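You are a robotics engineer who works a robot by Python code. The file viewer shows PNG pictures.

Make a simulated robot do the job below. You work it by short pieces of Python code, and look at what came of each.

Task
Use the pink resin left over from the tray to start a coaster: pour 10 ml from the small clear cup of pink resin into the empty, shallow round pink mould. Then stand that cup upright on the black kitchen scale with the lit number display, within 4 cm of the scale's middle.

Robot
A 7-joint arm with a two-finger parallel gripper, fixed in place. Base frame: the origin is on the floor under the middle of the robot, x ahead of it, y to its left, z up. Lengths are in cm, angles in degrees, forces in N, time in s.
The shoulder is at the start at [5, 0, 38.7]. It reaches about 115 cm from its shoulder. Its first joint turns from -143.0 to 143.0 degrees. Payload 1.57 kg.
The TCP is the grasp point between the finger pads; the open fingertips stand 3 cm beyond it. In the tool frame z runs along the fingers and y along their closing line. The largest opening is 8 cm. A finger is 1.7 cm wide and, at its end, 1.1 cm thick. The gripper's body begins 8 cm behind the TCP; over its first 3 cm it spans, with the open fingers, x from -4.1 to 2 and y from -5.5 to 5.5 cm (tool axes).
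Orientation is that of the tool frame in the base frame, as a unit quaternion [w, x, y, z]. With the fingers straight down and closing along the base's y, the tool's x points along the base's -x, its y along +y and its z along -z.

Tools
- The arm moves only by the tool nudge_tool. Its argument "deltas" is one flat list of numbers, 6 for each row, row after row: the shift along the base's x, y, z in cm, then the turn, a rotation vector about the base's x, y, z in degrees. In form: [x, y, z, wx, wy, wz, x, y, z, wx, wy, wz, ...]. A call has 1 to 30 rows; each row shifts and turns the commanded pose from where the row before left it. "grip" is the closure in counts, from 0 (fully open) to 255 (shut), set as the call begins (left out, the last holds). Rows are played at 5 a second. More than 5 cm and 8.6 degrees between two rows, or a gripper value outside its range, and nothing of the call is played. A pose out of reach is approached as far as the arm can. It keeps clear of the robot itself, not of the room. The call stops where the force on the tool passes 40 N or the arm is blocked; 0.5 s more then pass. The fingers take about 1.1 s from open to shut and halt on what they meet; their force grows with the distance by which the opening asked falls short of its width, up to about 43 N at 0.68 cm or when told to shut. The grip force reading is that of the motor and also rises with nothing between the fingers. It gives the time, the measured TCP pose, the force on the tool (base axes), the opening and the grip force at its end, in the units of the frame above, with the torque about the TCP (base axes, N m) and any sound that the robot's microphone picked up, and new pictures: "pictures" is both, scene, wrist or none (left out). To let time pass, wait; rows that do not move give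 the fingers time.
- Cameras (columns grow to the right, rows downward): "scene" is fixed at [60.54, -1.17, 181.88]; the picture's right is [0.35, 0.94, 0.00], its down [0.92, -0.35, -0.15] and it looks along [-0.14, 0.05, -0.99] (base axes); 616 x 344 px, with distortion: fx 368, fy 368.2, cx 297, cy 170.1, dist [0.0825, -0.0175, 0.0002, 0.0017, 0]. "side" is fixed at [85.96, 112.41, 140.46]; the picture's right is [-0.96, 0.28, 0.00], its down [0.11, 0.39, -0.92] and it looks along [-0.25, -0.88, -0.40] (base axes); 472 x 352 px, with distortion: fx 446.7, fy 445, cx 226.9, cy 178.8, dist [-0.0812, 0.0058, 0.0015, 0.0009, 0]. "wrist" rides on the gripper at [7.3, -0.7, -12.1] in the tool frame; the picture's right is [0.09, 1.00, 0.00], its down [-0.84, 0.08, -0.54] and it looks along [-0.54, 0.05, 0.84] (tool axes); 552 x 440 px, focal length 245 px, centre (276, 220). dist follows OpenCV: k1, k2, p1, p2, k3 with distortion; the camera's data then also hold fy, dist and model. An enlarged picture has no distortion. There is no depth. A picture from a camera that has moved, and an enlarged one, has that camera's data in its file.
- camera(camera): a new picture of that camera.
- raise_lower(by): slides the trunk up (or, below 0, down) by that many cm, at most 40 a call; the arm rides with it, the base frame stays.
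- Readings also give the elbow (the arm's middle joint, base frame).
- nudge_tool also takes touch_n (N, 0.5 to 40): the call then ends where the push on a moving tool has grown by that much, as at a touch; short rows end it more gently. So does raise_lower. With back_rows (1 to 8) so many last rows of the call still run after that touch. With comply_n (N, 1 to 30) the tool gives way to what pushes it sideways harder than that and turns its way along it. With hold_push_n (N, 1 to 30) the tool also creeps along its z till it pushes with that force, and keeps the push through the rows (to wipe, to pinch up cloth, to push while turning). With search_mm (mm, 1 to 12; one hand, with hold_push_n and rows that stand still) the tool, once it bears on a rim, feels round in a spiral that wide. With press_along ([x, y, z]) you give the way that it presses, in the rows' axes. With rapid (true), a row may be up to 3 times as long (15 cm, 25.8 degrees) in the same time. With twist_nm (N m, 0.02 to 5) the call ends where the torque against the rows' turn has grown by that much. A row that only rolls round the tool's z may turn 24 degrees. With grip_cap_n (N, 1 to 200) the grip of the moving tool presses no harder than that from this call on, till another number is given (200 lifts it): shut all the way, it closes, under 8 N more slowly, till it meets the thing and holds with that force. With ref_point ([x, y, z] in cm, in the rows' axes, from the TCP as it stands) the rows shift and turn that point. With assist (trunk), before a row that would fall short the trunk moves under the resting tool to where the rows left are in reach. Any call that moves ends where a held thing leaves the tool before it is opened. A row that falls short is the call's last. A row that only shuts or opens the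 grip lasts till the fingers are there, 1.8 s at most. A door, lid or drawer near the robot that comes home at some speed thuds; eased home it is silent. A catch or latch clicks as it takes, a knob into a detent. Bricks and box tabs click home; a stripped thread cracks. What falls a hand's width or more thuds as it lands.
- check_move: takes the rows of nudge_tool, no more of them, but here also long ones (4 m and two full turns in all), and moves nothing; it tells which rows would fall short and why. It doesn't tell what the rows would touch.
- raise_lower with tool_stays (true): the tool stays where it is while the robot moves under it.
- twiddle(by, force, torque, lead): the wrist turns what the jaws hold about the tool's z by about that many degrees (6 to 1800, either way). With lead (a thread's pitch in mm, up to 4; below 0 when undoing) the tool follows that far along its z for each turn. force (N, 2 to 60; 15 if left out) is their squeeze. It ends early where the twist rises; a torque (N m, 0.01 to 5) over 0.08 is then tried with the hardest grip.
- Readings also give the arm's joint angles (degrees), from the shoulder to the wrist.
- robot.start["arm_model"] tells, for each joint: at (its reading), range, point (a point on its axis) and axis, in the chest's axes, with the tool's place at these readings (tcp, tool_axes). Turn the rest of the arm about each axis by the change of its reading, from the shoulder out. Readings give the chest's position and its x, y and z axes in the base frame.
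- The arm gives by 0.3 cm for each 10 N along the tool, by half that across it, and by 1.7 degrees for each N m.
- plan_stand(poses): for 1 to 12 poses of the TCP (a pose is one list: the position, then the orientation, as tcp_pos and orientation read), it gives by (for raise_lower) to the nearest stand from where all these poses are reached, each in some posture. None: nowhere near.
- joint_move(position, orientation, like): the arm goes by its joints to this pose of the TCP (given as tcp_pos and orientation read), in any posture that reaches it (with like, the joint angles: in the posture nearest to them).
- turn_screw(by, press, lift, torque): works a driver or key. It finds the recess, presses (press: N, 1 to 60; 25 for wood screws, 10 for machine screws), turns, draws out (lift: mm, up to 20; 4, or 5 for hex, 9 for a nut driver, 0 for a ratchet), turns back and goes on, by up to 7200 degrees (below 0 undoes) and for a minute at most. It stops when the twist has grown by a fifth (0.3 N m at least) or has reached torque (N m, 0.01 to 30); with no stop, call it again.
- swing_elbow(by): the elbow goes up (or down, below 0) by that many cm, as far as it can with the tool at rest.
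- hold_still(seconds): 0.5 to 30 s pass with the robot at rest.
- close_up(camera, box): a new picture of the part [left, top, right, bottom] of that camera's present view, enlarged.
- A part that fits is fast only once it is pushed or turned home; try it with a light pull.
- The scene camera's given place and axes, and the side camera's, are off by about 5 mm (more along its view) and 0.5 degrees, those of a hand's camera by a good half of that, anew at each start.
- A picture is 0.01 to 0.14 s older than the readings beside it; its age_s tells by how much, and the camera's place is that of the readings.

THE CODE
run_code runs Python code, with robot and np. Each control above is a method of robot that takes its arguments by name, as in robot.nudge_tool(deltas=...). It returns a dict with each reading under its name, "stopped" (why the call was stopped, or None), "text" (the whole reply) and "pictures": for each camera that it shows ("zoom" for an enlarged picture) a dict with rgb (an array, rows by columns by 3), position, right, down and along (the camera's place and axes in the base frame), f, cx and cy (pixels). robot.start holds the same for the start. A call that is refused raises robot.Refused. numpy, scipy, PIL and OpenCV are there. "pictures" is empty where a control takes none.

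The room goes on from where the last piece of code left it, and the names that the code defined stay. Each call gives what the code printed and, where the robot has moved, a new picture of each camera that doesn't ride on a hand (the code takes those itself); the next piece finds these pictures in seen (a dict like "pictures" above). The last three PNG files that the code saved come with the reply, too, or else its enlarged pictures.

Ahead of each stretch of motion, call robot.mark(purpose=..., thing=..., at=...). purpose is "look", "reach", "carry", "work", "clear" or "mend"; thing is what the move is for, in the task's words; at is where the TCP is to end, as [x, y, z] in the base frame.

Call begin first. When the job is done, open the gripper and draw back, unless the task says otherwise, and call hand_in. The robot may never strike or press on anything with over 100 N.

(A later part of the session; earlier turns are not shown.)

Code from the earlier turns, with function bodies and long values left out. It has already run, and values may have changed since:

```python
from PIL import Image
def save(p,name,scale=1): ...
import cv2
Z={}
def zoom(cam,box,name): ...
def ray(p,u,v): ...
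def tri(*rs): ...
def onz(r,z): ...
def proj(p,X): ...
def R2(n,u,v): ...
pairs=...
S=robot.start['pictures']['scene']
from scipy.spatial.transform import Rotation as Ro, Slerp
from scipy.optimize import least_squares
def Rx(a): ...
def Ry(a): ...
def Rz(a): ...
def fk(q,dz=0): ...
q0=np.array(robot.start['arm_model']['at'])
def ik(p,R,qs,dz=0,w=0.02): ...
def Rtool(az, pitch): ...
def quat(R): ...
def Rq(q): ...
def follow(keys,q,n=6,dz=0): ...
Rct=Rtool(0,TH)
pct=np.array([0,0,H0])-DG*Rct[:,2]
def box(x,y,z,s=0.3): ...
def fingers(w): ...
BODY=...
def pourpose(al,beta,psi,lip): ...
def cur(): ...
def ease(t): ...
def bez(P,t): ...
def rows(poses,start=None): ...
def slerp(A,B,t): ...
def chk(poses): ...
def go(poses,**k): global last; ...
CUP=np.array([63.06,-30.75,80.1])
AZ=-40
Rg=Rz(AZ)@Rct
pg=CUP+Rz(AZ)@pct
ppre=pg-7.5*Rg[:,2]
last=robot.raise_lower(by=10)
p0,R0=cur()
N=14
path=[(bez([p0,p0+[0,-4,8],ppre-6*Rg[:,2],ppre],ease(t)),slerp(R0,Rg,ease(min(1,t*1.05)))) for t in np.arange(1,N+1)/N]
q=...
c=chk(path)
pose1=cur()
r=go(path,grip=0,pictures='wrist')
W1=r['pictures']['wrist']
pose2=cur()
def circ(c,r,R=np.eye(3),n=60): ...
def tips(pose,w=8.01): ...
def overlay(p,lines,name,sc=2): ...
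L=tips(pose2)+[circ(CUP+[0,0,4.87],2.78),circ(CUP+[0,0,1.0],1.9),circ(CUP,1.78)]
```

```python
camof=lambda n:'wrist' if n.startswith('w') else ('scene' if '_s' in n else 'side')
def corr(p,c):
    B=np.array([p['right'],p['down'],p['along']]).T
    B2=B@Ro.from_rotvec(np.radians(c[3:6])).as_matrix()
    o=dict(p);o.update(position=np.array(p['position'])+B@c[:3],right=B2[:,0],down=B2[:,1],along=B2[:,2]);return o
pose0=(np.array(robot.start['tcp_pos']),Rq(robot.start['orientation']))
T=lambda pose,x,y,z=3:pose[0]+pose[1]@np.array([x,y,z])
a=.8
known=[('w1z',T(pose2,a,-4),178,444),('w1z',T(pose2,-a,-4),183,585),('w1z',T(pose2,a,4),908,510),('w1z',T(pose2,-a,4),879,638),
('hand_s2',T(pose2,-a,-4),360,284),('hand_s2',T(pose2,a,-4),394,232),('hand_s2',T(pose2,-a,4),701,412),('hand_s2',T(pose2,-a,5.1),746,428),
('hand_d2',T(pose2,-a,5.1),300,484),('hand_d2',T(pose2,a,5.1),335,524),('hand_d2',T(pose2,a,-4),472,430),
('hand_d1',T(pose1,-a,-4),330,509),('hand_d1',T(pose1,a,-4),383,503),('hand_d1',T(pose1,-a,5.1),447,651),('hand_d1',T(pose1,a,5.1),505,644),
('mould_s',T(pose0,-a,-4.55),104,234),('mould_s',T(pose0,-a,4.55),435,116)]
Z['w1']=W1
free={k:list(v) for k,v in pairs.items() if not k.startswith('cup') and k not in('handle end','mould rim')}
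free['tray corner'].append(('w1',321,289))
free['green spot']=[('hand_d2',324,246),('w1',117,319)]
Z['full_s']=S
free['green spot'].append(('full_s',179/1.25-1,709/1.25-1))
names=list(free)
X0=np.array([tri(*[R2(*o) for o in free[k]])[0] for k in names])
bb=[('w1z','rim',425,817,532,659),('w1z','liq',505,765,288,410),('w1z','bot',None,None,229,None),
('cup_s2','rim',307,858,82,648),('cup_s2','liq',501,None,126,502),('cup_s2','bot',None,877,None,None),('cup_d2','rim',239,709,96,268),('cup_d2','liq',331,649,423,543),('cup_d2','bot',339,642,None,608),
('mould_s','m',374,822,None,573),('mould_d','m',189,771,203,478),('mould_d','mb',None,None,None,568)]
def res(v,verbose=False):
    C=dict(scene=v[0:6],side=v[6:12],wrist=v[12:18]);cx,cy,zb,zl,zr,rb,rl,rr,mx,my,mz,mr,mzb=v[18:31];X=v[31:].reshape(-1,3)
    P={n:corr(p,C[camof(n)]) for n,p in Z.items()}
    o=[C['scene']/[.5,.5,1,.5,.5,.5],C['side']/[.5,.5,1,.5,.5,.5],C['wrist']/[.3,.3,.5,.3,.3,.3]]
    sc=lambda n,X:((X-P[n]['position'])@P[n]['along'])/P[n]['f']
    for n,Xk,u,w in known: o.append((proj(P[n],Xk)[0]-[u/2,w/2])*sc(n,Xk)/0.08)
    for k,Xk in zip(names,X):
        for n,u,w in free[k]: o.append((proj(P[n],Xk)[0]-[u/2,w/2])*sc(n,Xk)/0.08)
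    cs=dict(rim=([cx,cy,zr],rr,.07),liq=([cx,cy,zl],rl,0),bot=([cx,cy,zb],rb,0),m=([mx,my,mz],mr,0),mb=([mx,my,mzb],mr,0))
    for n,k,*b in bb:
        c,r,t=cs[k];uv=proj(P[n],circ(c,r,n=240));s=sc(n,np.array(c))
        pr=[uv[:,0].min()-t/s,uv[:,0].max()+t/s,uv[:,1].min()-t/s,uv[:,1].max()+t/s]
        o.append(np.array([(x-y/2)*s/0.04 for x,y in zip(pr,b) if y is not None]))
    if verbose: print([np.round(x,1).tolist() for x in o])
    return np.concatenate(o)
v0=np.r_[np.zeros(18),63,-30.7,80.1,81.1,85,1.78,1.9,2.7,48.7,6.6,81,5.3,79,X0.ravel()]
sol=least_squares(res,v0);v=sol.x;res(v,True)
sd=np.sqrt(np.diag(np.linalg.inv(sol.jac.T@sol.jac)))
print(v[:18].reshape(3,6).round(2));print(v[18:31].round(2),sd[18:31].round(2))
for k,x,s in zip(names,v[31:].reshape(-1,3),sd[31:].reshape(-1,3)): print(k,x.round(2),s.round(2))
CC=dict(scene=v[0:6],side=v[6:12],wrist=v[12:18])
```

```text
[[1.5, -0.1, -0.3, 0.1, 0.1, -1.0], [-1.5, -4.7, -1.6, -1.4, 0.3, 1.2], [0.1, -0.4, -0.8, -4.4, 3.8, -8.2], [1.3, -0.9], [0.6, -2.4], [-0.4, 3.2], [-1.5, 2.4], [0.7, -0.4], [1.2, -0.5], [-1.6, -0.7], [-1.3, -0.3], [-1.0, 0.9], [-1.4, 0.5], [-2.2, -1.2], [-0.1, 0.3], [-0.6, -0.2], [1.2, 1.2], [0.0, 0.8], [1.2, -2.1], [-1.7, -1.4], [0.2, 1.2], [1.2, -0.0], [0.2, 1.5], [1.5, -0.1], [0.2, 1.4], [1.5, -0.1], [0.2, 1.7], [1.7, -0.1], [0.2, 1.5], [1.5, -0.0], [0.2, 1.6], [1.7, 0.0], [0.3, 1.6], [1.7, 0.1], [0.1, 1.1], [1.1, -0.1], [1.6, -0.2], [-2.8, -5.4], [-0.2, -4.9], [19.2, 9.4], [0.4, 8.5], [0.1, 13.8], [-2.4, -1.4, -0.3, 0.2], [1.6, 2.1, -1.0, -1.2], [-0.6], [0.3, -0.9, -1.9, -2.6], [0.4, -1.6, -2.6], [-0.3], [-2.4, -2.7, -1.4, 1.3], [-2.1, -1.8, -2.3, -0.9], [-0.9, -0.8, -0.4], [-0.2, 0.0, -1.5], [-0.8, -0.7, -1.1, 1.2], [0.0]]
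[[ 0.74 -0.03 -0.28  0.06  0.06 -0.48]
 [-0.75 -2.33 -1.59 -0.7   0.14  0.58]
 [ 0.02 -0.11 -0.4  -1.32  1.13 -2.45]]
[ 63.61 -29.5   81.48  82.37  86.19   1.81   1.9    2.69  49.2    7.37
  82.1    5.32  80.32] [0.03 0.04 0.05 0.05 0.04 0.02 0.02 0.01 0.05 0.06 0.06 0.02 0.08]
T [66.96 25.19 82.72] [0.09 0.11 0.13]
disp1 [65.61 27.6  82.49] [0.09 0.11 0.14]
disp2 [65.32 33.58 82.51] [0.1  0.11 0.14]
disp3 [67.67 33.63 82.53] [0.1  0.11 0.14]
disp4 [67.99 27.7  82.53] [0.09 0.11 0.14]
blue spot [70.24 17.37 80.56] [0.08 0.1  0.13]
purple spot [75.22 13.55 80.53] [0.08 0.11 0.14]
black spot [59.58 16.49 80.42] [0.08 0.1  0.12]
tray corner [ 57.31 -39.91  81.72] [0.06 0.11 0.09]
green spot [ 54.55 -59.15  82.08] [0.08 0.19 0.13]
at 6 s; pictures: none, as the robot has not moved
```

```python
free['green spot'][2]=('full_s',76/1.25-1,757/1.25-1)
sol=least_squares(res,v0);v=sol.x;res(v,True)
sd=np.sqrt(np.diag(np.linalg.inv(sol.jac.T@sol.jac)))
print(v[:18].reshape(3,6).round(2));print(v[18:31].round(2),sd[18:31].round(2))
for k,x,s in zip(names,v[31:].reshape(-1,3),sd[31:].reshape(-1,3)): print(k,x.round(2),s.round(2))
CC=dict(scene=v[0:6],side=v[6:12],wrist=v[12:18])
cx,cy,zb,zl,zr,rb,rl,rr,mx,my,mz,mr,mzb=v[18:31]
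print('vol',np.pi*(zl-zb)/3*(rb**2+rb*rl+rl**2))
L=tips(pose2)+[circ([cx,cy,zr],rr),circ([cx,cy,zl],rl),circ([cx,cy,zb],rb)]
overlay(corr(Z['w1z'],CC['wrist']),L,'o1.png')
zoom('wrist',[240,130,335,210],'w1zz')
```

```text
[[0.3, -0.4, -0.5, 0.0, 0.7, -1.3], [1.0, -3.4, -1.2, -0.9, -0.8, 0.9], [3.1, -0.1, -1.3, -3.6, -5.2, -5.9], [0.7, 0.4], [0.8, -1.6], [-2.1, 2.4], [-2.5, 1.6], [1.7, -0.1], [2.2, -0.3], [-0.6, -0.3], [-0.4, 0.1], [-0.0, 0.5], [-0.5, 0.1], [-0.2, -1.3], [0.2, 0.4], [-0.1, -0.1], [0.8, 1.2], [-0.2, 0.8], [1.7, -1.0], [-1.3, 0.1], [0.0, 0.0], [0.0, -0.0], [0.0, 0.3], [0.3, -0.0], [0.0, 0.1], [0.2, -0.0], [0.0, 0.2], [0.2, -0.0], [0.0, 0.2], [0.2, -0.0], [0.1, 0.5], [0.5, 0.0], [0.1, 0.4], [0.4, 0.0], [0.1, 0.6], [0.6, -0.0], [-1.4, -0.2], [0.7, -3.3], [3.1, -3.2], [-0.0, 5.3], [-3.2, 4.6], [0.6, 1.5], [-1.1, -1.5, -0.5, -0.4], [2.5, 2.1, -0.5, -1.1], [0.2], [0.1, -0.6, 0.1, -0.2], [-0.2, 0.4, -0.4], [-0.6], [-1.1, -0.7, -1.4, 1.0], [-0.5, 0.2, -1.6, -0.4], [0.7, 1.3, 0.3], [0.3, -0.4, -1.1], [-1.1, -0.0, -0.9, 0.9], [0.0]]
[[ 0.15 -0.22 -0.5   0.02  0.35 -0.66]
 [ 0.51 -1.69 -1.19 -0.46 -0.38  0.47]
 [ 0.92 -0.03 -0.64 -1.08 -1.57 -1.78]]
[ 63.66 -29.59  81.4   82.31  86.15   1.82   1.91   2.7   49.07   7.35
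  82.03   5.32  80.24] [0.03 0.04 0.05 0.05 0.04 0.02 0.02 0.01 0.05 0.06 0.06 0.02 0.08]
T [66.73 25.34 82.63] [0.09 0.11 0.13]
disp1 [65.38 27.76 82.42] [0.09 0.11 0.13]
disp2 [65.06 33.77 82.46] [0.1  0.11 0.14]
disp3 [67.4  33.84 82.48] [0.1  0.11 0.14]
disp4 [67.75 27.87 82.45] [0.09 0.11 0.14]
blue spot [70.05 17.49 80.47] [0.08 0.1  0.13]
purple spot [75.06 13.66 80.43] [0.08 0.1  0.13]
black spot [59.4  16.56 80.34] [0.08 0.1  0.12]
tray corner [ 57.21 -40.28  81.42] [0.06 0.11 0.1 ]
green spot [ 54.39 -71.64  78.43] [0.1  0.27 0.17]
vol 9.824191247830226
w1zz (440, 552, 3) {'position': array([ 47.17, -18.32,  92.34]), 'right': array([ 0.5917,  0.8036, -0.0647]), 'down': array([ 0.2102, -0.0762,  0.9747]), 'along': array([ 0.7783, -0.5903, -0.2139]), 'f': 1346.9, 'cx': 212.8, 'cy': 495.0, 'age_s': 0.026}
at 6 s; pictures: o1.png, w1zz.png
```

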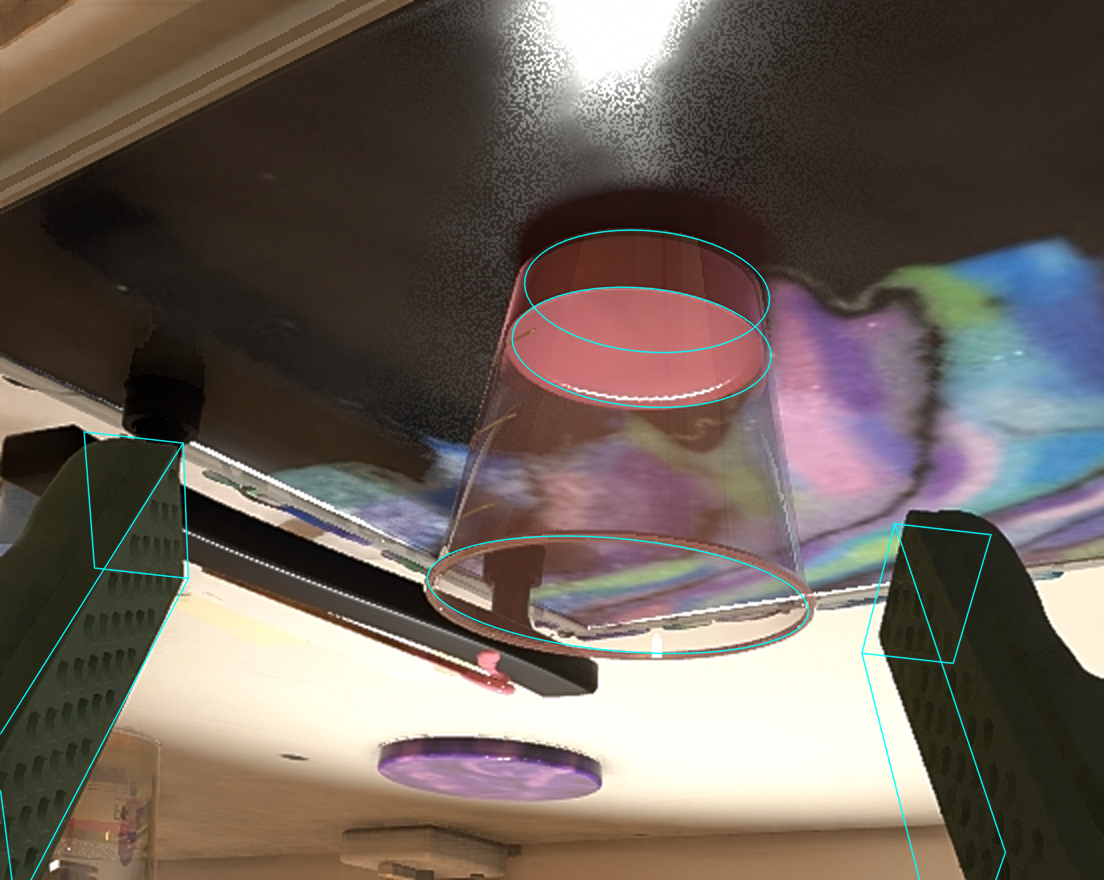

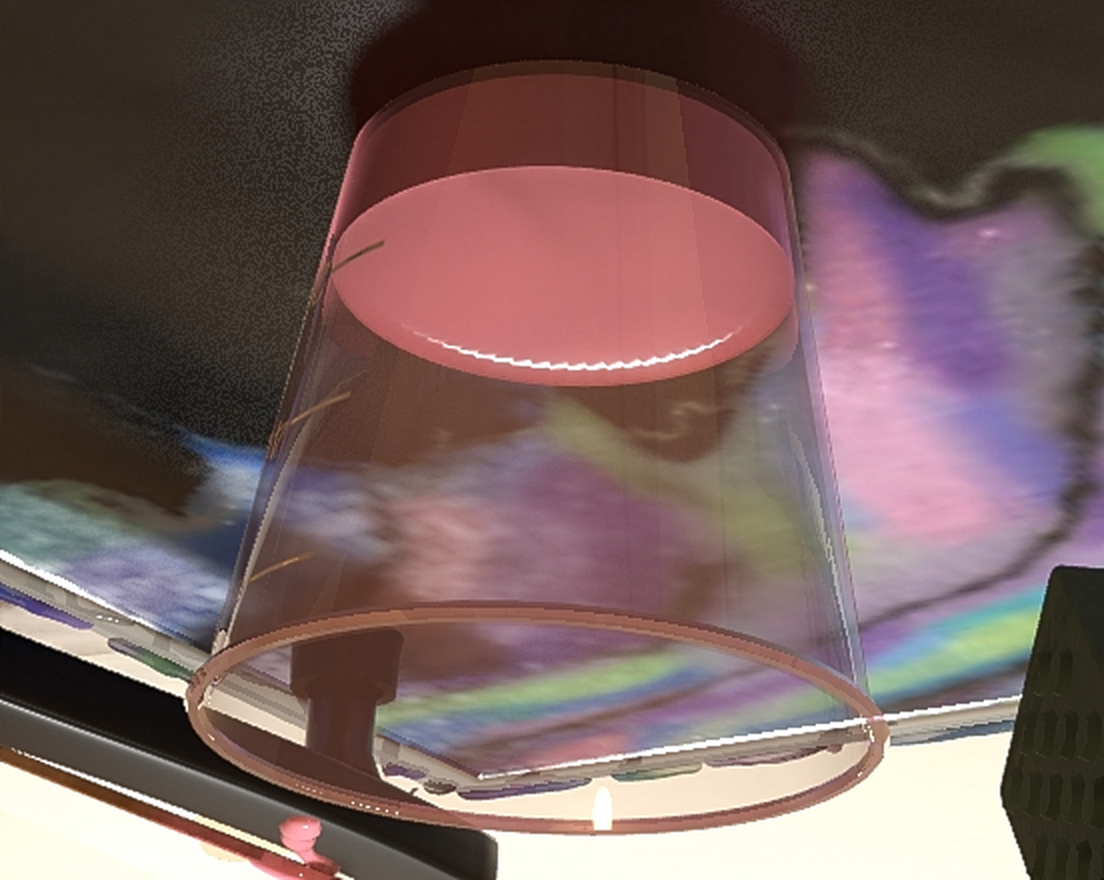

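```python
free['green spot']=[('hand_d2',398,324),('w1',117,319),('full_s',179/1.25-1,709/1.25-1)]
sol=least_squares(res,v0);v=sol.x;res(v,True)
sd=np.sqrt(np.diag(np.linalg.inv(sol.jac.T@sol.jac)))
print(v[:18].reshape(3,6).round(2));print(v[18:31].round(2),sd[18:31].round(2))
for k,x,s in zip(names,v[31:].reshape(-1,3),sd[31:].reshape(-1,3)): print(k,x.round(2),s.round(2))
CC=dict(scene=v[0:6],side=v[6:12],wrist=v[12:18])
cx,cy,zb,zl,zr,rb,rl,rr,mx,my,mz,mr,mzb=v[18:31]
print('vol',np.pi*(zl-zb)/3*(rb**2+rb*rl+rl**2))
L=tips(pose2)+[circ([cx,cy,zr],rr),circ([cx,cy,zl],rl),circ([cx,cy,zb],rb)]
overlay(corr(Z['w1z'],CC['wrist']),L,'o1.png')
overlay(corr(Z['w1zz'],CC['wrist']),L+[circ([cx,cy,zb+.12],1.76)]+[circ([cx,cy,zb+h],rb+(rr-rb)*h/(zr-zb)) for h in (1.8,3.1,4.2)],'o2.png')
```

```text
[[-0.3, 0.2, -0.3, 0.4, 1.0, -1.4], [0.3, 0.0, -1.1, 0.4, -0.5, 0.3], [1.2, 1.0, -0.8, -0.4, -0.8, -0.2], [0.6, 0.9], [0.8, -0.5], [-0.9, 0.5], [-1.0, 0.1], [0.9, -0.0], [1.4, -0.2], [-1.1, -0.1], [-0.7, 0.4], [0.1, 0.0], [-0.5, -0.3], [-0.1, -0.2], [0.1, 0.4], [-0.2, 0.1], [0.8, 0.2], [-0.2, -0.0], [1.6, -1.0], [-1.2, 0.1], [-0.0, -0.0], [-0.0, 0.0], [0.0, 0.3], [0.3, -0.0], [0.0, 0.2], [0.2, -0.0], [0.0, 0.2], [0.2, -0.0], [0.0, 0.1], [0.1, -0.0], [0.0, 0.3], [0.3, 0.0], [-0.0, -0.0], [-0.0, -0.0], [0.1, 0.5], [0.5, -0.0], [-0.1, -0.0], [0.2, 0.2], [0.1, 0.2], [0.3, 0.2], [-0.6, 0.2], [0.4, 1.0], [-0.3, 0.4, -0.5, 0.8], [0.3, 0.3, -0.6, -0.2], [0.2], [0.4, -0.4, 0.1, -0.3], [-0.1, 0.6, -0.2], [-0.5], [-0.2, -0.5, -0.3, 0.4], [-0.5, -0.1, -0.4, -0.3], [0.4, 0.9, 0.3], [0.1, -0.2, -1.0], [-1.4, 0.3, 0.4, -0.3], [0.0]]
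[[-0.13  0.1  -0.3   0.18  0.49 -0.69]
 [ 0.16  0.   -1.08  0.22 -0.24  0.16]
 [ 0.37  0.29 -0.42 -0.12 -0.23 -0.07]]
[ 63.65 -29.51  81.46  82.35  86.18   1.81   1.9    2.69  49.06   7.32
  81.83   5.33  80.01] [0.03 0.04 0.05 0.05 0.04 0.02 0.02 0.01 0.05 0.06 0.06 0.02 0.08]
T [66.73 25.39 82.17] [0.09 0.11 0.13]
disp1 [65.38 27.82 81.95] [0.09 0.11 0.13]
disp2 [65.07 33.86 81.97] [0.1  0.11 0.14]
disp3 [67.41 33.93 81.97] [0.1  0.11 0.14]
disp4 [67.76 27.93 81.97] [0.09 0.11 0.14]
blue spot [70.04 17.51 80.05] [0.08 0.1  0.13]
purple spot [75.04 13.68 80.  ] [0.08 0.11 0.13]
black spot [59.38 16.56 80.01] [0.08 0.1  0.12]
tray corner [ 57.27 -40.08  81.41] [0.06 0.11 0.1 ]
green spot [ 53.54 -59.97  79.83] [0.09 0.2  0.14]
vol 9.65362306188095
at 6 s; pictures: o1.png, o2.png
```

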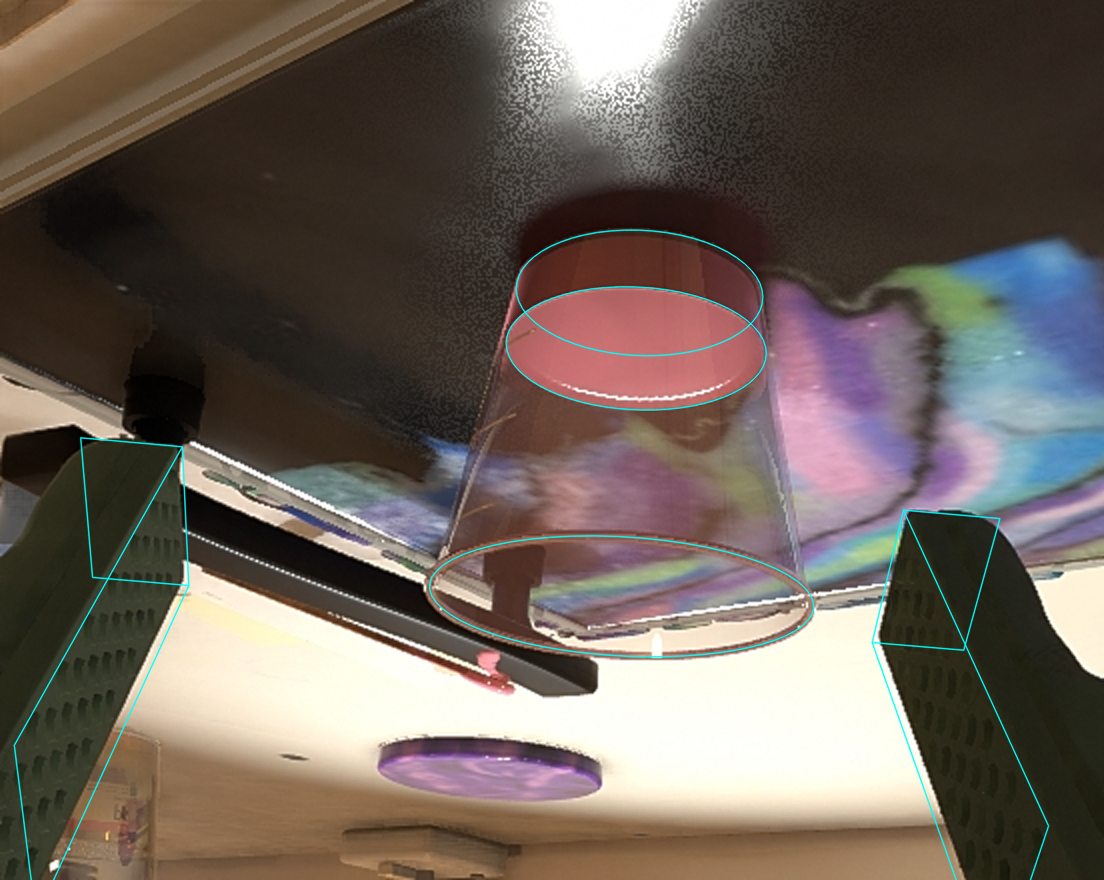

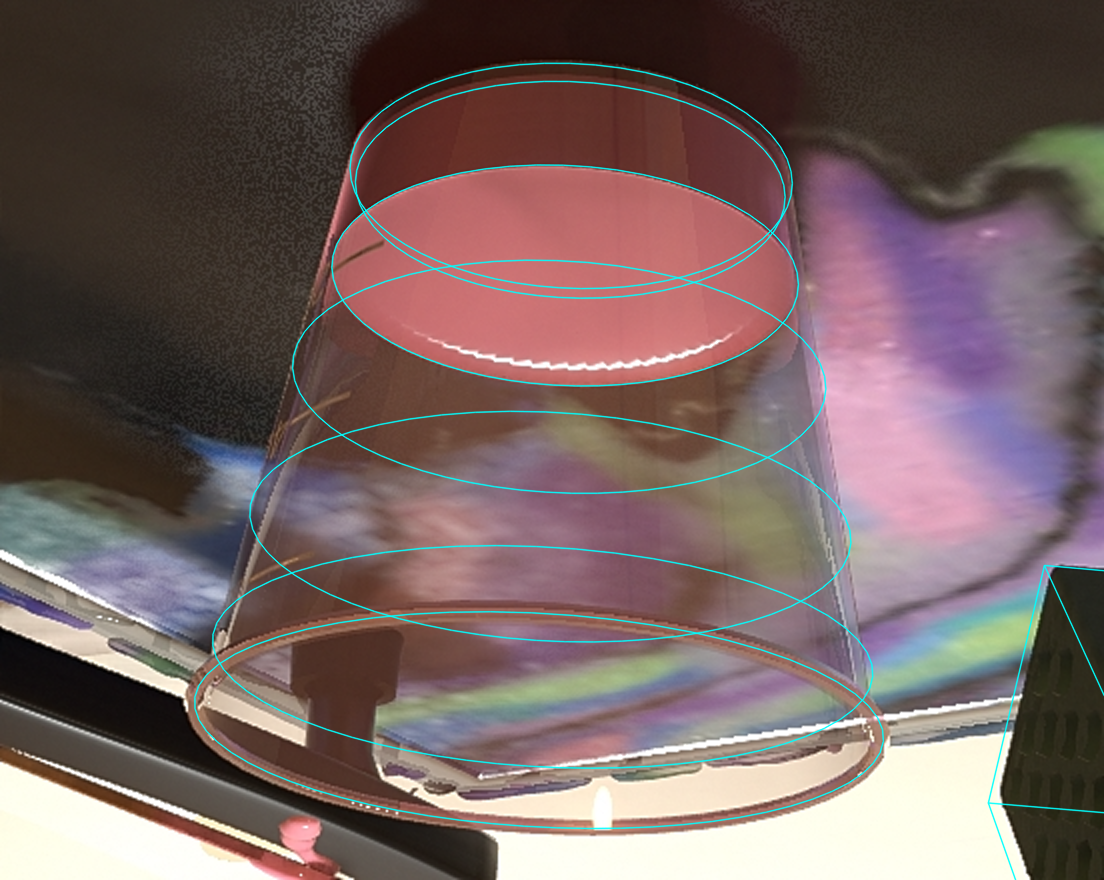

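```python
CUP=np.array([cx,cy,81.45]);HC=4.78;RR=2.72;RB=1.81
MOULD=np.array([mx,my,mz])
pg=CUP+Rz(AZ)@pct
robot.mark(purpose='reach',thing='small clear cup of pink resin',at=[float(x) for x in pg])
p0,R0=cur();N=7
path=[(bez([p0,pg-3*Rg[:,2],pg],ease(t)),slerp(R0,Rg,t)) for t in np.arange(1,N+1)/N]
print(pg,quat(Rg))
r=go(path,pictures='wrist');pose3=cur()
zoom('wrist',[185,120,365,264],'w2z');zoom('side',[150,135,210,180],'hand_d3')
L=tips(pose3)+[circ([cx,cy,zr],rr),circ([cx,cy,zl],rl),circ([cx,cy,zb],rb)]
overlay(corr(Z['w2z'],CC['wrist']),L,'o1.png');overlay(corr(Z['hand_d3'],CC['side']),L,'o2.png')
```

```text
[ 62.72480025 -28.73730754  84.90208153] [np.float64(0.3596047974904981), np.float64(0.31598541012516207), np.float64(0.8681627791959908), np.float64(-0.13088544238586688)]
time: 7.2
tcp_pos: [62.72, -28.82, 84.84]
orientation: [0.361, 0.313, 0.869, -0.129]
wrist_force: [0.5, -0.9, -0.4]
wrist_torque: [0.05, -0.04, 0.02]
width: 8.01
grasp_force: 0.0
joint angles: [25.7, 4.5, -3.5, 18.9, -8.1, 15.9, 21.5]
elbow: [27.27, -7.09, 105.38]
joints allow a turn about the tool's z of: [170.0, -210.0]
trunk travel left (down, up): [-20.7, 0.3]
chest position: [0.09, 0.08, 57.24]
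chest axes: [[1.0, 0.0, -0.0014], [0.0, 1.0, -0.0002], [0.0014, 0.0002, 1.0]]
w2z (440, 552, 3) {'position': array([ 51.67, -20.6 ,  88.16]), 'right': array([ 0.5855,  0.8083, -0.0624]), 'down': array([ 0.2078, -0.0752,  0.9752]), 'along': array([ 0.7835, -0.584 , -0.212 ]), 'f': 748.3, 'cx': 279.1, 'cy': 305.6, 'age_s': 0.028}
hand_d3 (351, 472, 3) {'position': array([ 85.96, 112.41, 140.46]), 'right': array([-0.9607,  0.2777,  0.    ]), 'down': array([ 0.1119,  0.3871, -0.9152]), 'along': array([-0.2542, -0.8792, -0.4029]), 'f': 3452.1, 'cx': 599.4, 'cy': 341.4, 'age_s': 0.108}
at 7 s; pictures: scene, side, hand_d3.png, o1.png, o2.png
```

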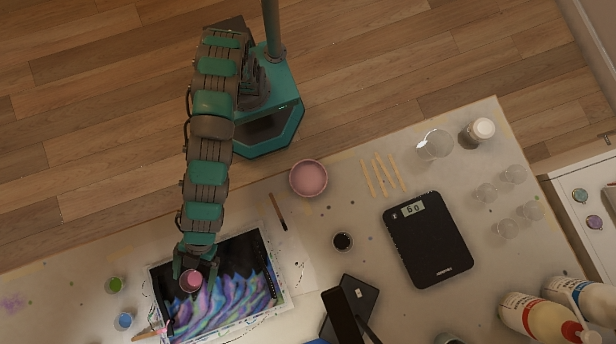

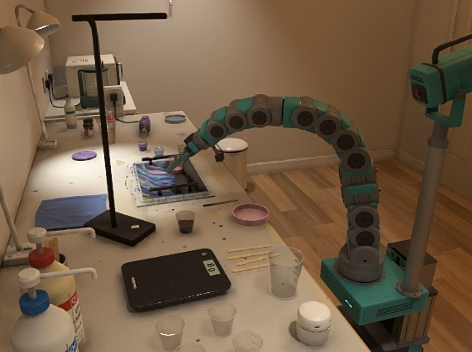

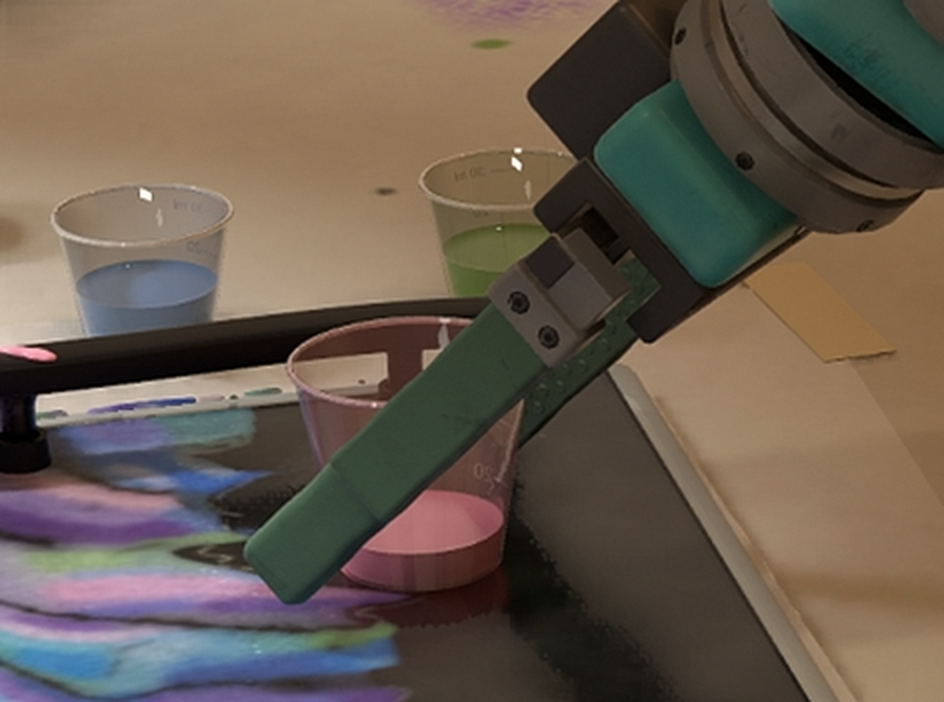

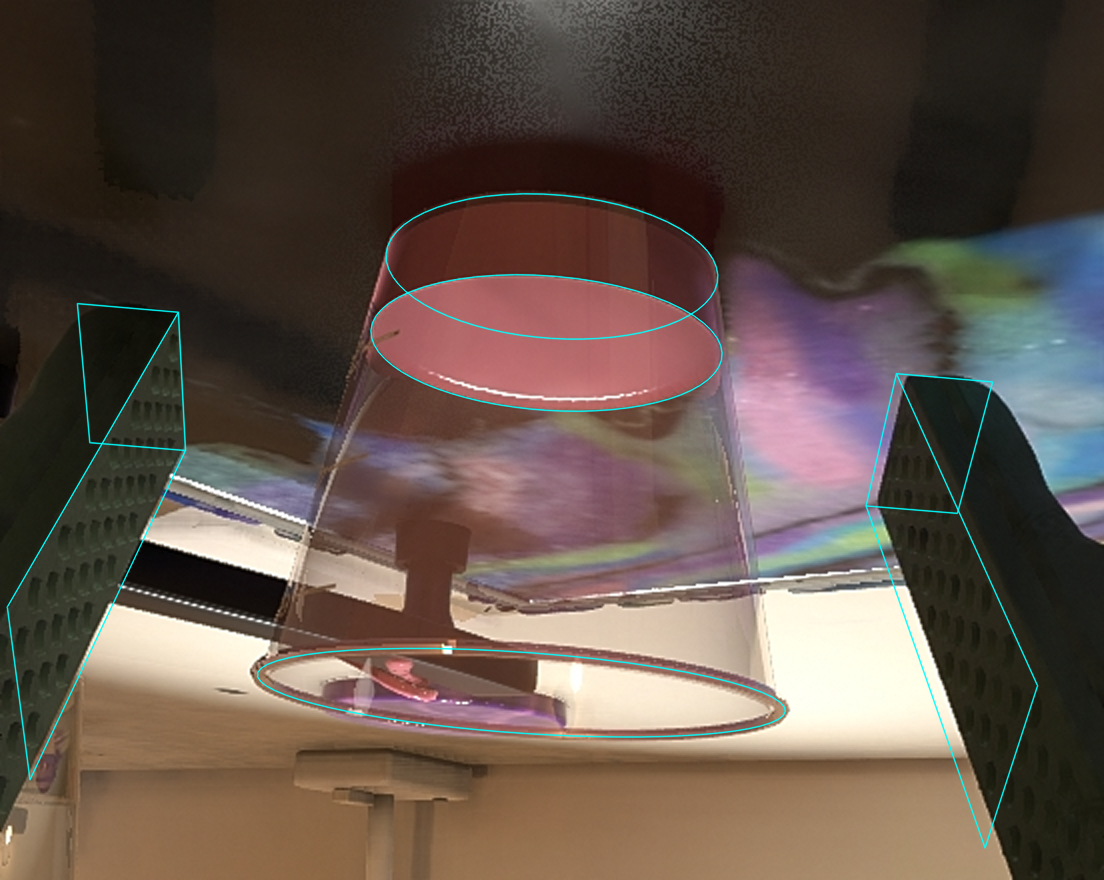

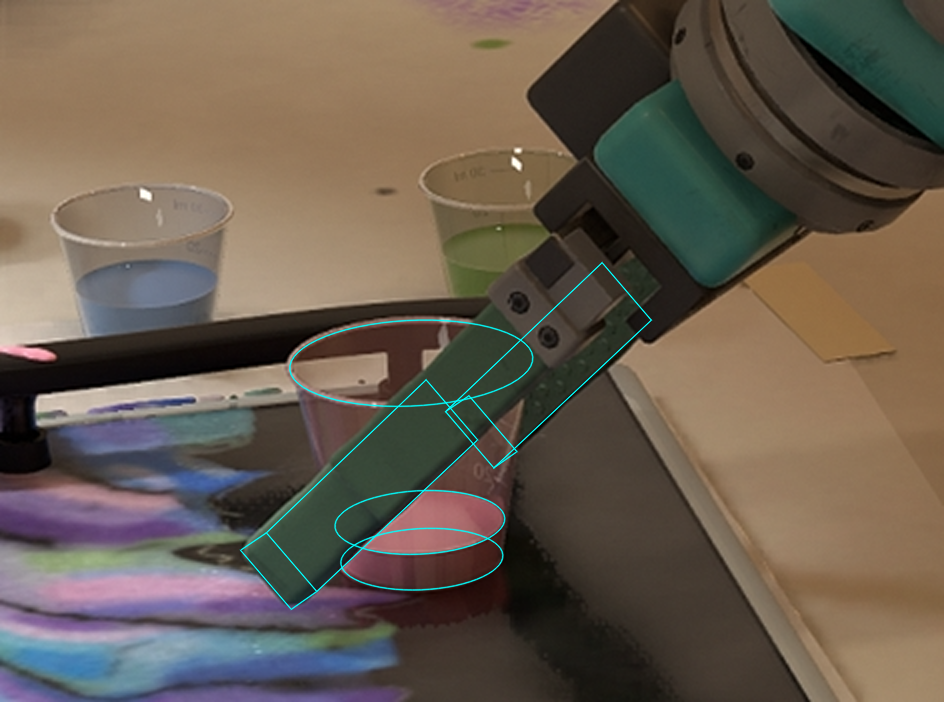

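```python
last=robot.nudge_tool(deltas=[0]*6,grip=255,grip_cap_n=6);print(last['text']);pose4=cur()
zoom('wrist',[185,120,365,264],'w3z');zoom('side',[150,135,210,180],'hand_d4')
L=tips(pose4,last['width'])+[circ([cx,cy,zr],rr),circ([cx,cy,zl],rl),circ([cx,cy,zb],rb)]
overlay(corr(Z['w3z'],CC['wrist']),L,'o1.png');overlay(corr(Z['hand_d4'],CC['side']),L,'o2.png')
```

```text
time: 10.8
tcp_pos: [62.71, -28.78, 84.79]
orientation: [0.361, 0.312, 0.869, -0.13]
wrist_force: [0.2, 0.0, 2.0]
mean force: [0.01, 0.21, 0.43]
wrist_torque: [-0.01, -0.06, -0.01]
width: 4.65
grasp_force: 6.2
joint angles: [25.7, 4.4, -3.6, 19.0, -8.1, 15.8, 21.5]
elbow: [27.26, -6.87, 105.31]
joints allow a turn about the tool's z of: [170.0, -210.0]
trunk travel left (down, up): [-20.7, 0.3]
chest position: [0.08, 0.09, 57.24]
chest axes: [[1.0, 0.0, -0.0011], [0.0, 1.0, -0.0003], [0.0011, 0.0003, 1.0]]
w3z (440, 552, 3) {'position': array([ 51.67, -20.57,  88.08]), 'right': array([ 0.5861,  0.8074, -0.0688]), 'down': array([ 0.2091, -0.0686,  0.9755]), 'along': array([ 0.7828, -0.5861, -0.2091]), 'f': 748.3, 'cx': 279.1, 'cy': 305.6, 'age_s': 0.032}
hand_d4 (351, 472, 3) {'position': array([ 85.96, 112.41, 140.46]), 'right': array([-0.9607,  0.2777,  0.    ]), 'down': array([ 0.1119,  0.3871, -0.9152]), 'along': array([-0.2542, -0.8792, -0.4029]), 'f': 3452.1, 'cx': 599.4, 'cy': 341.4, 'age_s': 0.112}
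at 11 s; pictures: scene, side, hand_d4.png, o1.png, o2.png
```

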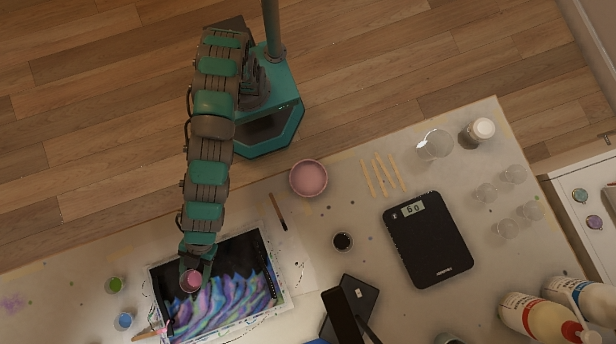

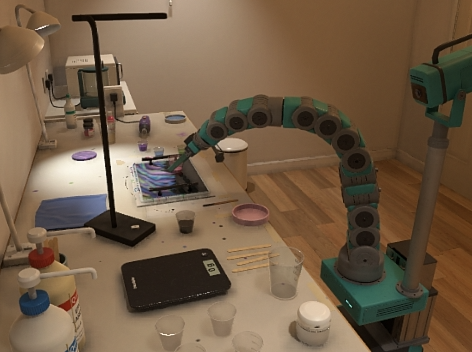

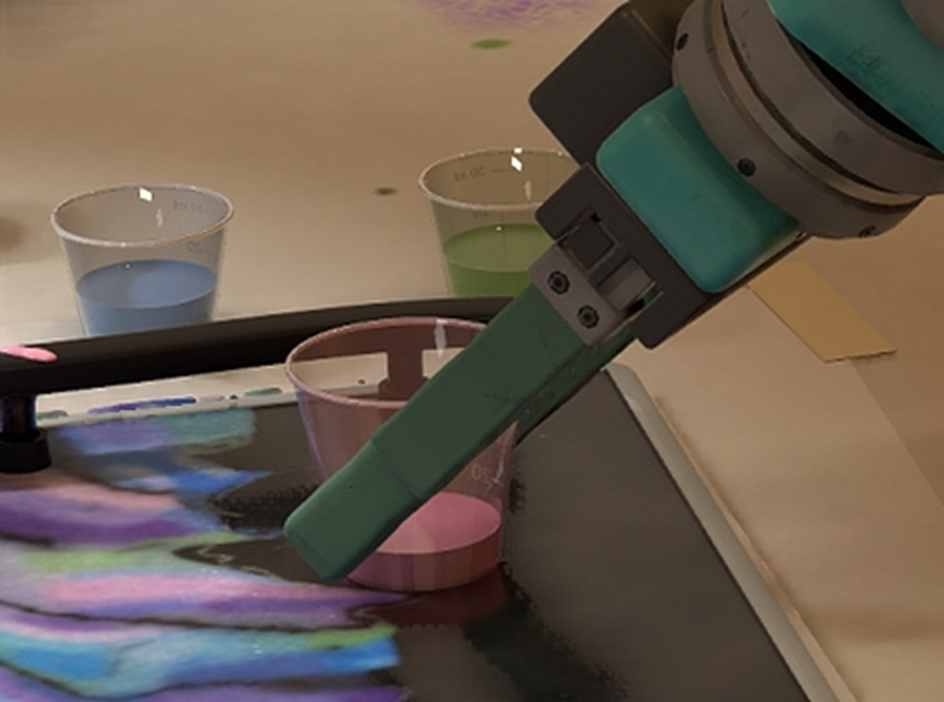

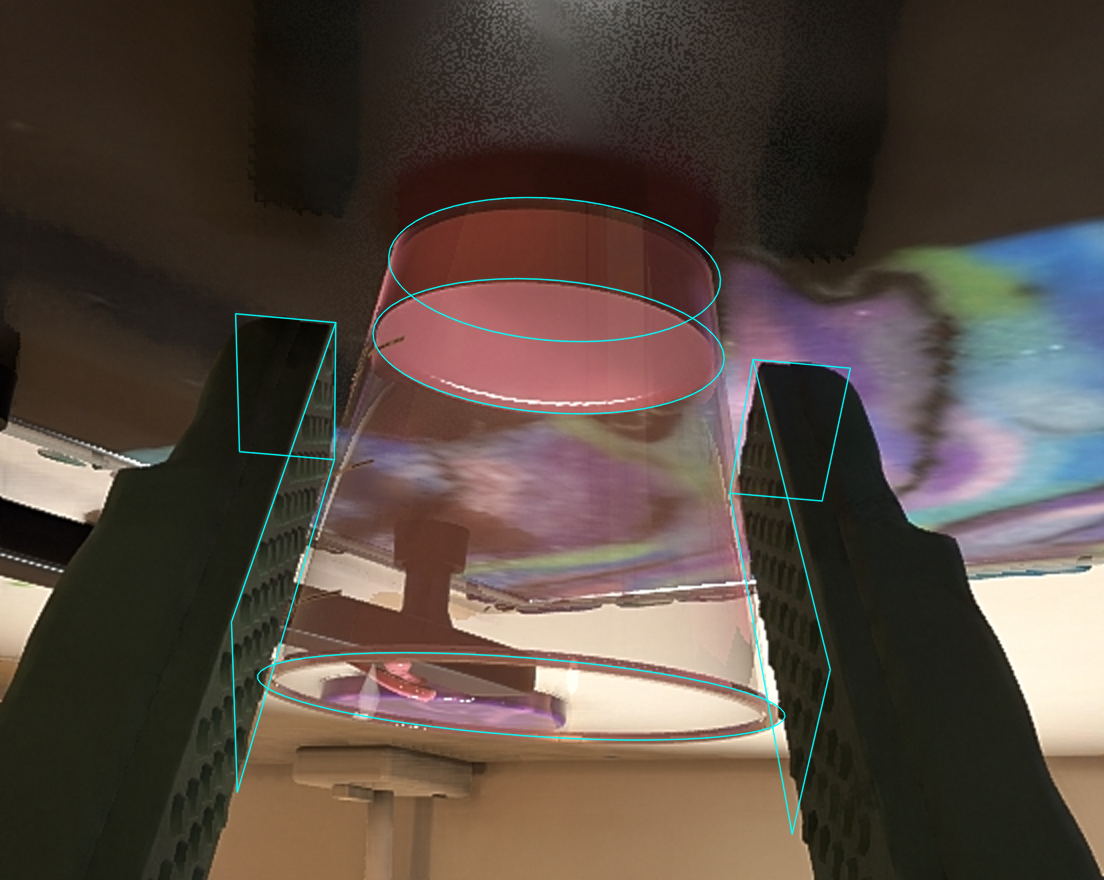

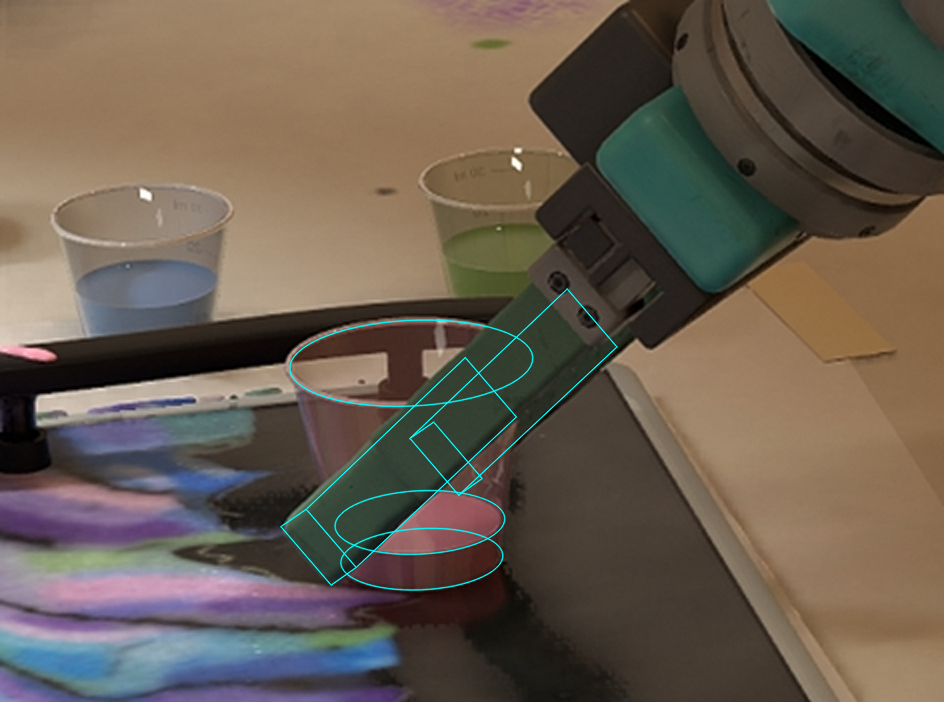

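```python
Rc0=Rz(AZ);Rct=Rc0.T@pose4[1];pct=Rc0.T@(pose4[0]-CUP)
PSI=-15
from scipy.interpolate import PchipInterpolator as PC
lipz=PC([0,30,60,90,130],[89,87.4,85.6,84.4,84.2]);lipy=PC([0,60,90,130],[6.3,8.0,8.0,7.7])
def pp(al): return pourpose(al,-55-45*al/130,PSI,[49.3,float(lipy(al)),float(lipz(al))])
def cup_of(p,R):
    Rc=R@Rct.T;return p-Rc@pct,Rc
CUPPTS=np.vstack([circ([0,0,0],RB),circ([0,0,HC],RR)])
def report(path,q):
    for p,R in path:
        q,e=ik(p,R,q,10);pc,Rc=cup_of(p,R)
        pts=fk(q,10)[2]
        print(pc.round(1),'tilt %.0f'%np.degrees(np.arccos(min(1,Rc[2,2]))),'cup %.1f fing %.1f body %.1f'%((CUPPTS@Rc.T+pc)[:,2].min(),(fingers(4.7)@R.T+p)[:,2].min(),(BODY@R.T+p)[:,2].min()),q.round(0),round(e,2),pts[-3].round(0))
    return q
p0,R0=cur();p1,R1=pp(0);N=20
carry=[(bez([p0,p0+[0,0,9],p0+[-9,9,8],p1+[0,-14,3.5],p1],ease(t)),slerp(R0,R1,ease(t))) for t in np.arange(1,N+1)/N]
q=report(carry,np.array(last['joint angles']));chk(carry)
pour=[pp(a) for a in range(10,131,10)]
q=report(pour,q);chk(carry[1::2]+pour)
# tilt at which the resin reaches the lip
g=box((-2.7,2.7),(-2.7,2.7),(0.1,HC),0.06);g=g[np.hypot(g[:,0],g[:,1])<1.74+0.185*g[:,2]]
for al in (50,55,60,65,70,75,80):
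    u=np.array([-np.sin(np.radians(al)),0,np.cos(np.radians(al))]);print(al,((g@u)<np.array([2.63,0,HC])@u).sum()*0.06**3)
```

```text
[ 63.6 -29.5  81.7] tilt 0 cup 81.7 fing 82.3 body 85.7 [26.  5. -4. 19. -8. 16. 21.] 0.0 [ 51. -19. 100.]
[ 63.6 -29.5  82.4] tilt 0 cup 82.4 fing 83.0 body 86.4 [26.  5. -3. 18. -8. 16. 21.] 0.0 [ 51. -19. 101.]
[ 63.5 -29.3  83.4] tilt 0 cup 83.4 fing 84.0 body 87.4 [26.  5. -3. 18. -8. 17. 21.] 0.0 [ 51. -19. 102.]
[ 63.1 -28.9  84.6] tilt 0 cup 84.6 fing 85.2 body 88.6 [25.  4. -3. 18. -8. 18. 21.] 0.0 [ 50. -19. 103.]
[ 62.5 -28.2  85.7] tilt 0 cup 85.7 fing 86.4 body 89.8 [25.  4. -3. 17. -8. 18. 21.] 0.0 [ 50. -18. 104.]
[ 61.6 -27.1  86.8] tilt 0 cup 86.8 fing 87.4 body 90.8 [24.  3. -4. 17. -8. 19. 21.] 0.0 [ 49. -17. 105.]
[ 60.3 -25.5  87.6] tilt 0 cup 87.6 fing 88.2 body 91.6 [24.  3. -4. 18. -7. 19. 22.] 0.0 [ 48. -15. 106.]
[ 58.8 -23.4  88.1] tilt 0 cup 88.1 fing 88.8 body 92.2 [22.  2. -5. 19. -7. 19. 23.] 0.0 [ 46. -13. 107.]
[ 57.1 -20.8  88.4] tilt 0 cup 88.4 fing 89.0 body 92.4 [21.  0. -6. 20. -6. 20. 25.] 0.0 [ 44. -10. 107.]
[ 55.3 -17.7  88.4] tilt 0 cup 88.4 fing 89.1 body 92.5 [18. -1. -7. 21. -5. 20. 27.] 0.0 [ 43.  -7. 107.]
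[ 53.5 -14.4  88.2] tilt 0 cup 88.2 fing 88.9 body 92.2 [15. -2. -8. 22. -4. 20. 29.] 0.0 [ 41.  -4. 107.]
[ 51.9 -10.8  87.9] tilt 0 cup 87.9 fing 88.5 body 91.9 [ 11.  -3. -10.  22.  -2.  20.  32.] 0.0 [ 39.  -0. 106.]
[50.6 -7.1 87.3] tilt 0 cup 87.3 fing 88.0 body 91.4 [  7.  -4. -12.  23.  -0.  21.  36.] 0.0 [ 38.   3. 106.]
[49.5 -3.6 86.8] tilt 0 cup 86.8 fing 87.4 body 90.8 [  3.  -4. -15.  23.   2.  22.  39.] 0.0 [ 37.   7. 105.]
[48.7 -0.3 86.2] tilt 0 cup 86.2 fing 86.8 body 90.2 [ -1.  -4. -17.  23.   3.  22.  43.] 0.0 [ 36.  10. 105.]
[48.2  2.7 85.6] tilt 0 cup 85.6 fing 86.2 body 89.6 [ -5.  -4. -18.  23.   5.  23.  46.] 0.0 [ 35.  13. 104.]
[47.9  5.1 85. ] tilt 0 cup 85.0 fing 85.7 body 89.0 [ -7.  -4. -20.  22.   6.  24.  48.] 0.0 [ 35.  16. 104.]
[47.8  7.  84.6] tilt 0 cup 84.6 fing 85.2 body 88.6 [ -8.  -4. -20.  22.   7.  24.  51.] 0.0 [ 35.  17. 103.]
[47.7  8.1 84.3] tilt 0 cup 84.3 fing 84.9 body 88.3 [ -9.  -4. -21.  22.   8.  25.  52.] 0.0 [ 35.  19. 103.]
[47.7  8.5 84.2] tilt 0 cup 84.2 fing 84.8 body 88.2 [-10.  -4. -21.  22.   8.  25.  52.] 0.0 [ 35.  19. 103.]
rows 20 max step 3.95 0.0
every row is in reach
[47.5  9.7 84.3] tilt 10 cup 83.9 fing 84.6 body 90.7 [ -5.  -2. -18.  19.   9.  28.  54.] 0.0 [ 37.  18. 105.]
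[47.3 10.9 84.4] tilt 20 cup 83.8 fing 84.5 body 93.1 [ -2.  -1. -14.  17.  11.  31.  57.] 0.0 [ 39.  16. 107.]
[47.3 11.8 84.6] tilt 30 cup 83.7 fing 84.5 body 94.4 [ -0.   0. -11.  16.  14.  33.  61.] 0.0 [ 41.  14. 109.]
[47.4 12.6 84.9] tilt 40 cup 83.7 fing 84.5 body 94.8 [ 2.  1. -9. 15. 18. 35. 65.] 0.0 [ 43.  11. 109.]
[47.7 13.1 85.2] tilt 50 cup 83.8 fing 84.5 body 94.6 [ 4.  2. -6. 15. 21. 35. 68.] 0.0 [ 45.   8. 109.]
[47.9 13.3 85.6] tilt 60 cup 84.0 fing 84.4 body 93.5 [ 5.  2. -3. 15. 26. 35. 70.] 0.0 [ 46.   4. 109.]
[48.3 13.3 86. ] tilt 70 cup 84.3 fing 84.4 body 92.3 [ 7.  2. -1. 16. 30. 34. 72.] 0.0 [ 46.   1. 107.]
[48.6 13.1 86.5] tilt 80 cup 84.6 fing 84.4 body 90.9 [ 9.  2.  2. 18. 34. 33. 72.] 0.0 [ 46.  -3. 105.]
[49.  12.8 87.1] tilt 90 cup 84.4 fing 84.7 body 89.5 [12.  2.  5. 19. 38. 32. 71.] 0.0 [ 46.  -6. 103.]
[49.3 12.2 87.8] tilt 100 cup 84.3 fing 85.1 body 88.1 [14.  2.  8. 22. 42. 30. 69.] 0.0 [ 45.  -9. 100.]
[49.5 11.5 88.4] tilt 110 cup 84.3 fing 85.6 body 86.6 [17.  1. 10. 24. 46. 29. 66.] 0.0 [ 44. -11.  97.]
[49.6 10.6 89. ] tilt 120 cup 84.2 fing 86.0 body 85.0 [20.  1. 13. 26. 50. 27. 61.] 0.0 [ 43. -13.  93.]
[49.6  9.6 89.4] tilt 130 cup 84.2 fing 86.3 body 83.5 [24.  1. 17. 29. 54. 26. 54.] 0.0 [ 41. -14.  90.]
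rows 23 max step 7.76 10.58
every row is in reach
50 21.744719999999997
55 16.064783999999996
60 11.160287999999998
65 7.014599999999999
70 3.6434879999999996
75 1.1530079999999998
80 0.0
at 11 s; pictures: scene, side
```

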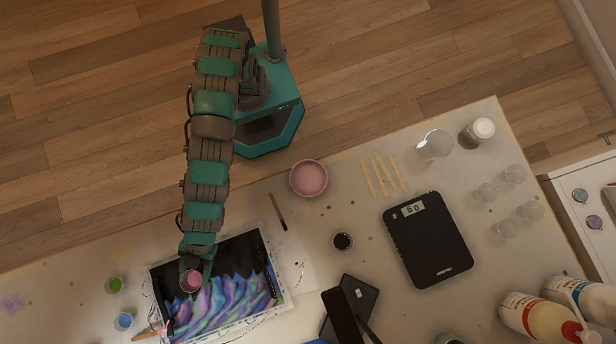

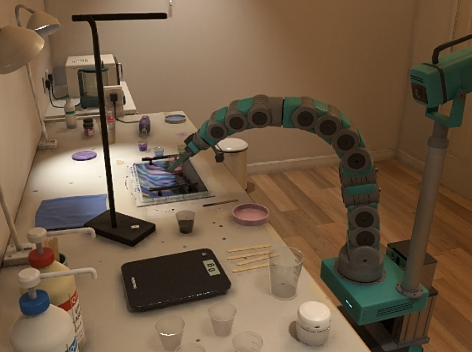

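```python
robot.mark(purpose='carry',thing='small clear cup of pink resin',at=[float(x) for x in p1])
r=go(carry,pictures='wrist')
def look(tag,wbox=[165,90,385,266],dbox=[215,170,295,235],sbox=[255,145,365,210],ov=True):
    pose=cur();pc,Rc=cup_of(*pose)
    print('cup',pc.round(2),'tilt',np.degrees(np.arccos(min(1,Rc[2,2]))).round(1))
    L=[circ(pc,RB,Rc),circ(pc+Rc[:,2]*4.73,2.69,Rc),circ(MOULD,mr)] if ov else []
    for cam,b,n in (('wrist',wbox,'w'+tag),('side',dbox,tag+'_d'),('scene',sbox,tag+'_s')):
        p=robot.close_up(camera=cam,box=b)['pictures']['zoom'];Z[n]=p
        overlay(corr(p,CC[cam]),L,n+'.png')
look('a')
```

```text
time: 16.6
tcp_pos: [46.86, 9.45, 87.68]
orientation: [0.361, 0.314, 0.868, -0.13]
wrist_force: [-0.4, 0.3, -0.6]
wrist_torque: [0.0, -0.01, -0.01]
width: 4.63
grasp_force: 5.9
joint angles: [-30.9, -1.7, -8.1, 22.8, -26.7, 26.3, 73.3]
elbow: [10.46, 11.77, 108.02]
joints allow a turn about the tool's z of: [0.0, -260.0]
trunk travel left (down, up): [-20.7, 0.3]
chest position: [-0.02, 0.08, 57.37]
chest axes: [[1.0, 0.0, -0.0002], [0.0, 1.0, -0.0017], [0.0002, 0.0017, 1.0]]
cup [47.8   8.72 84.34] tilt 0.1
at 17 s; pictures: scene, side, wa.png, a_d.png, a_s.png
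```

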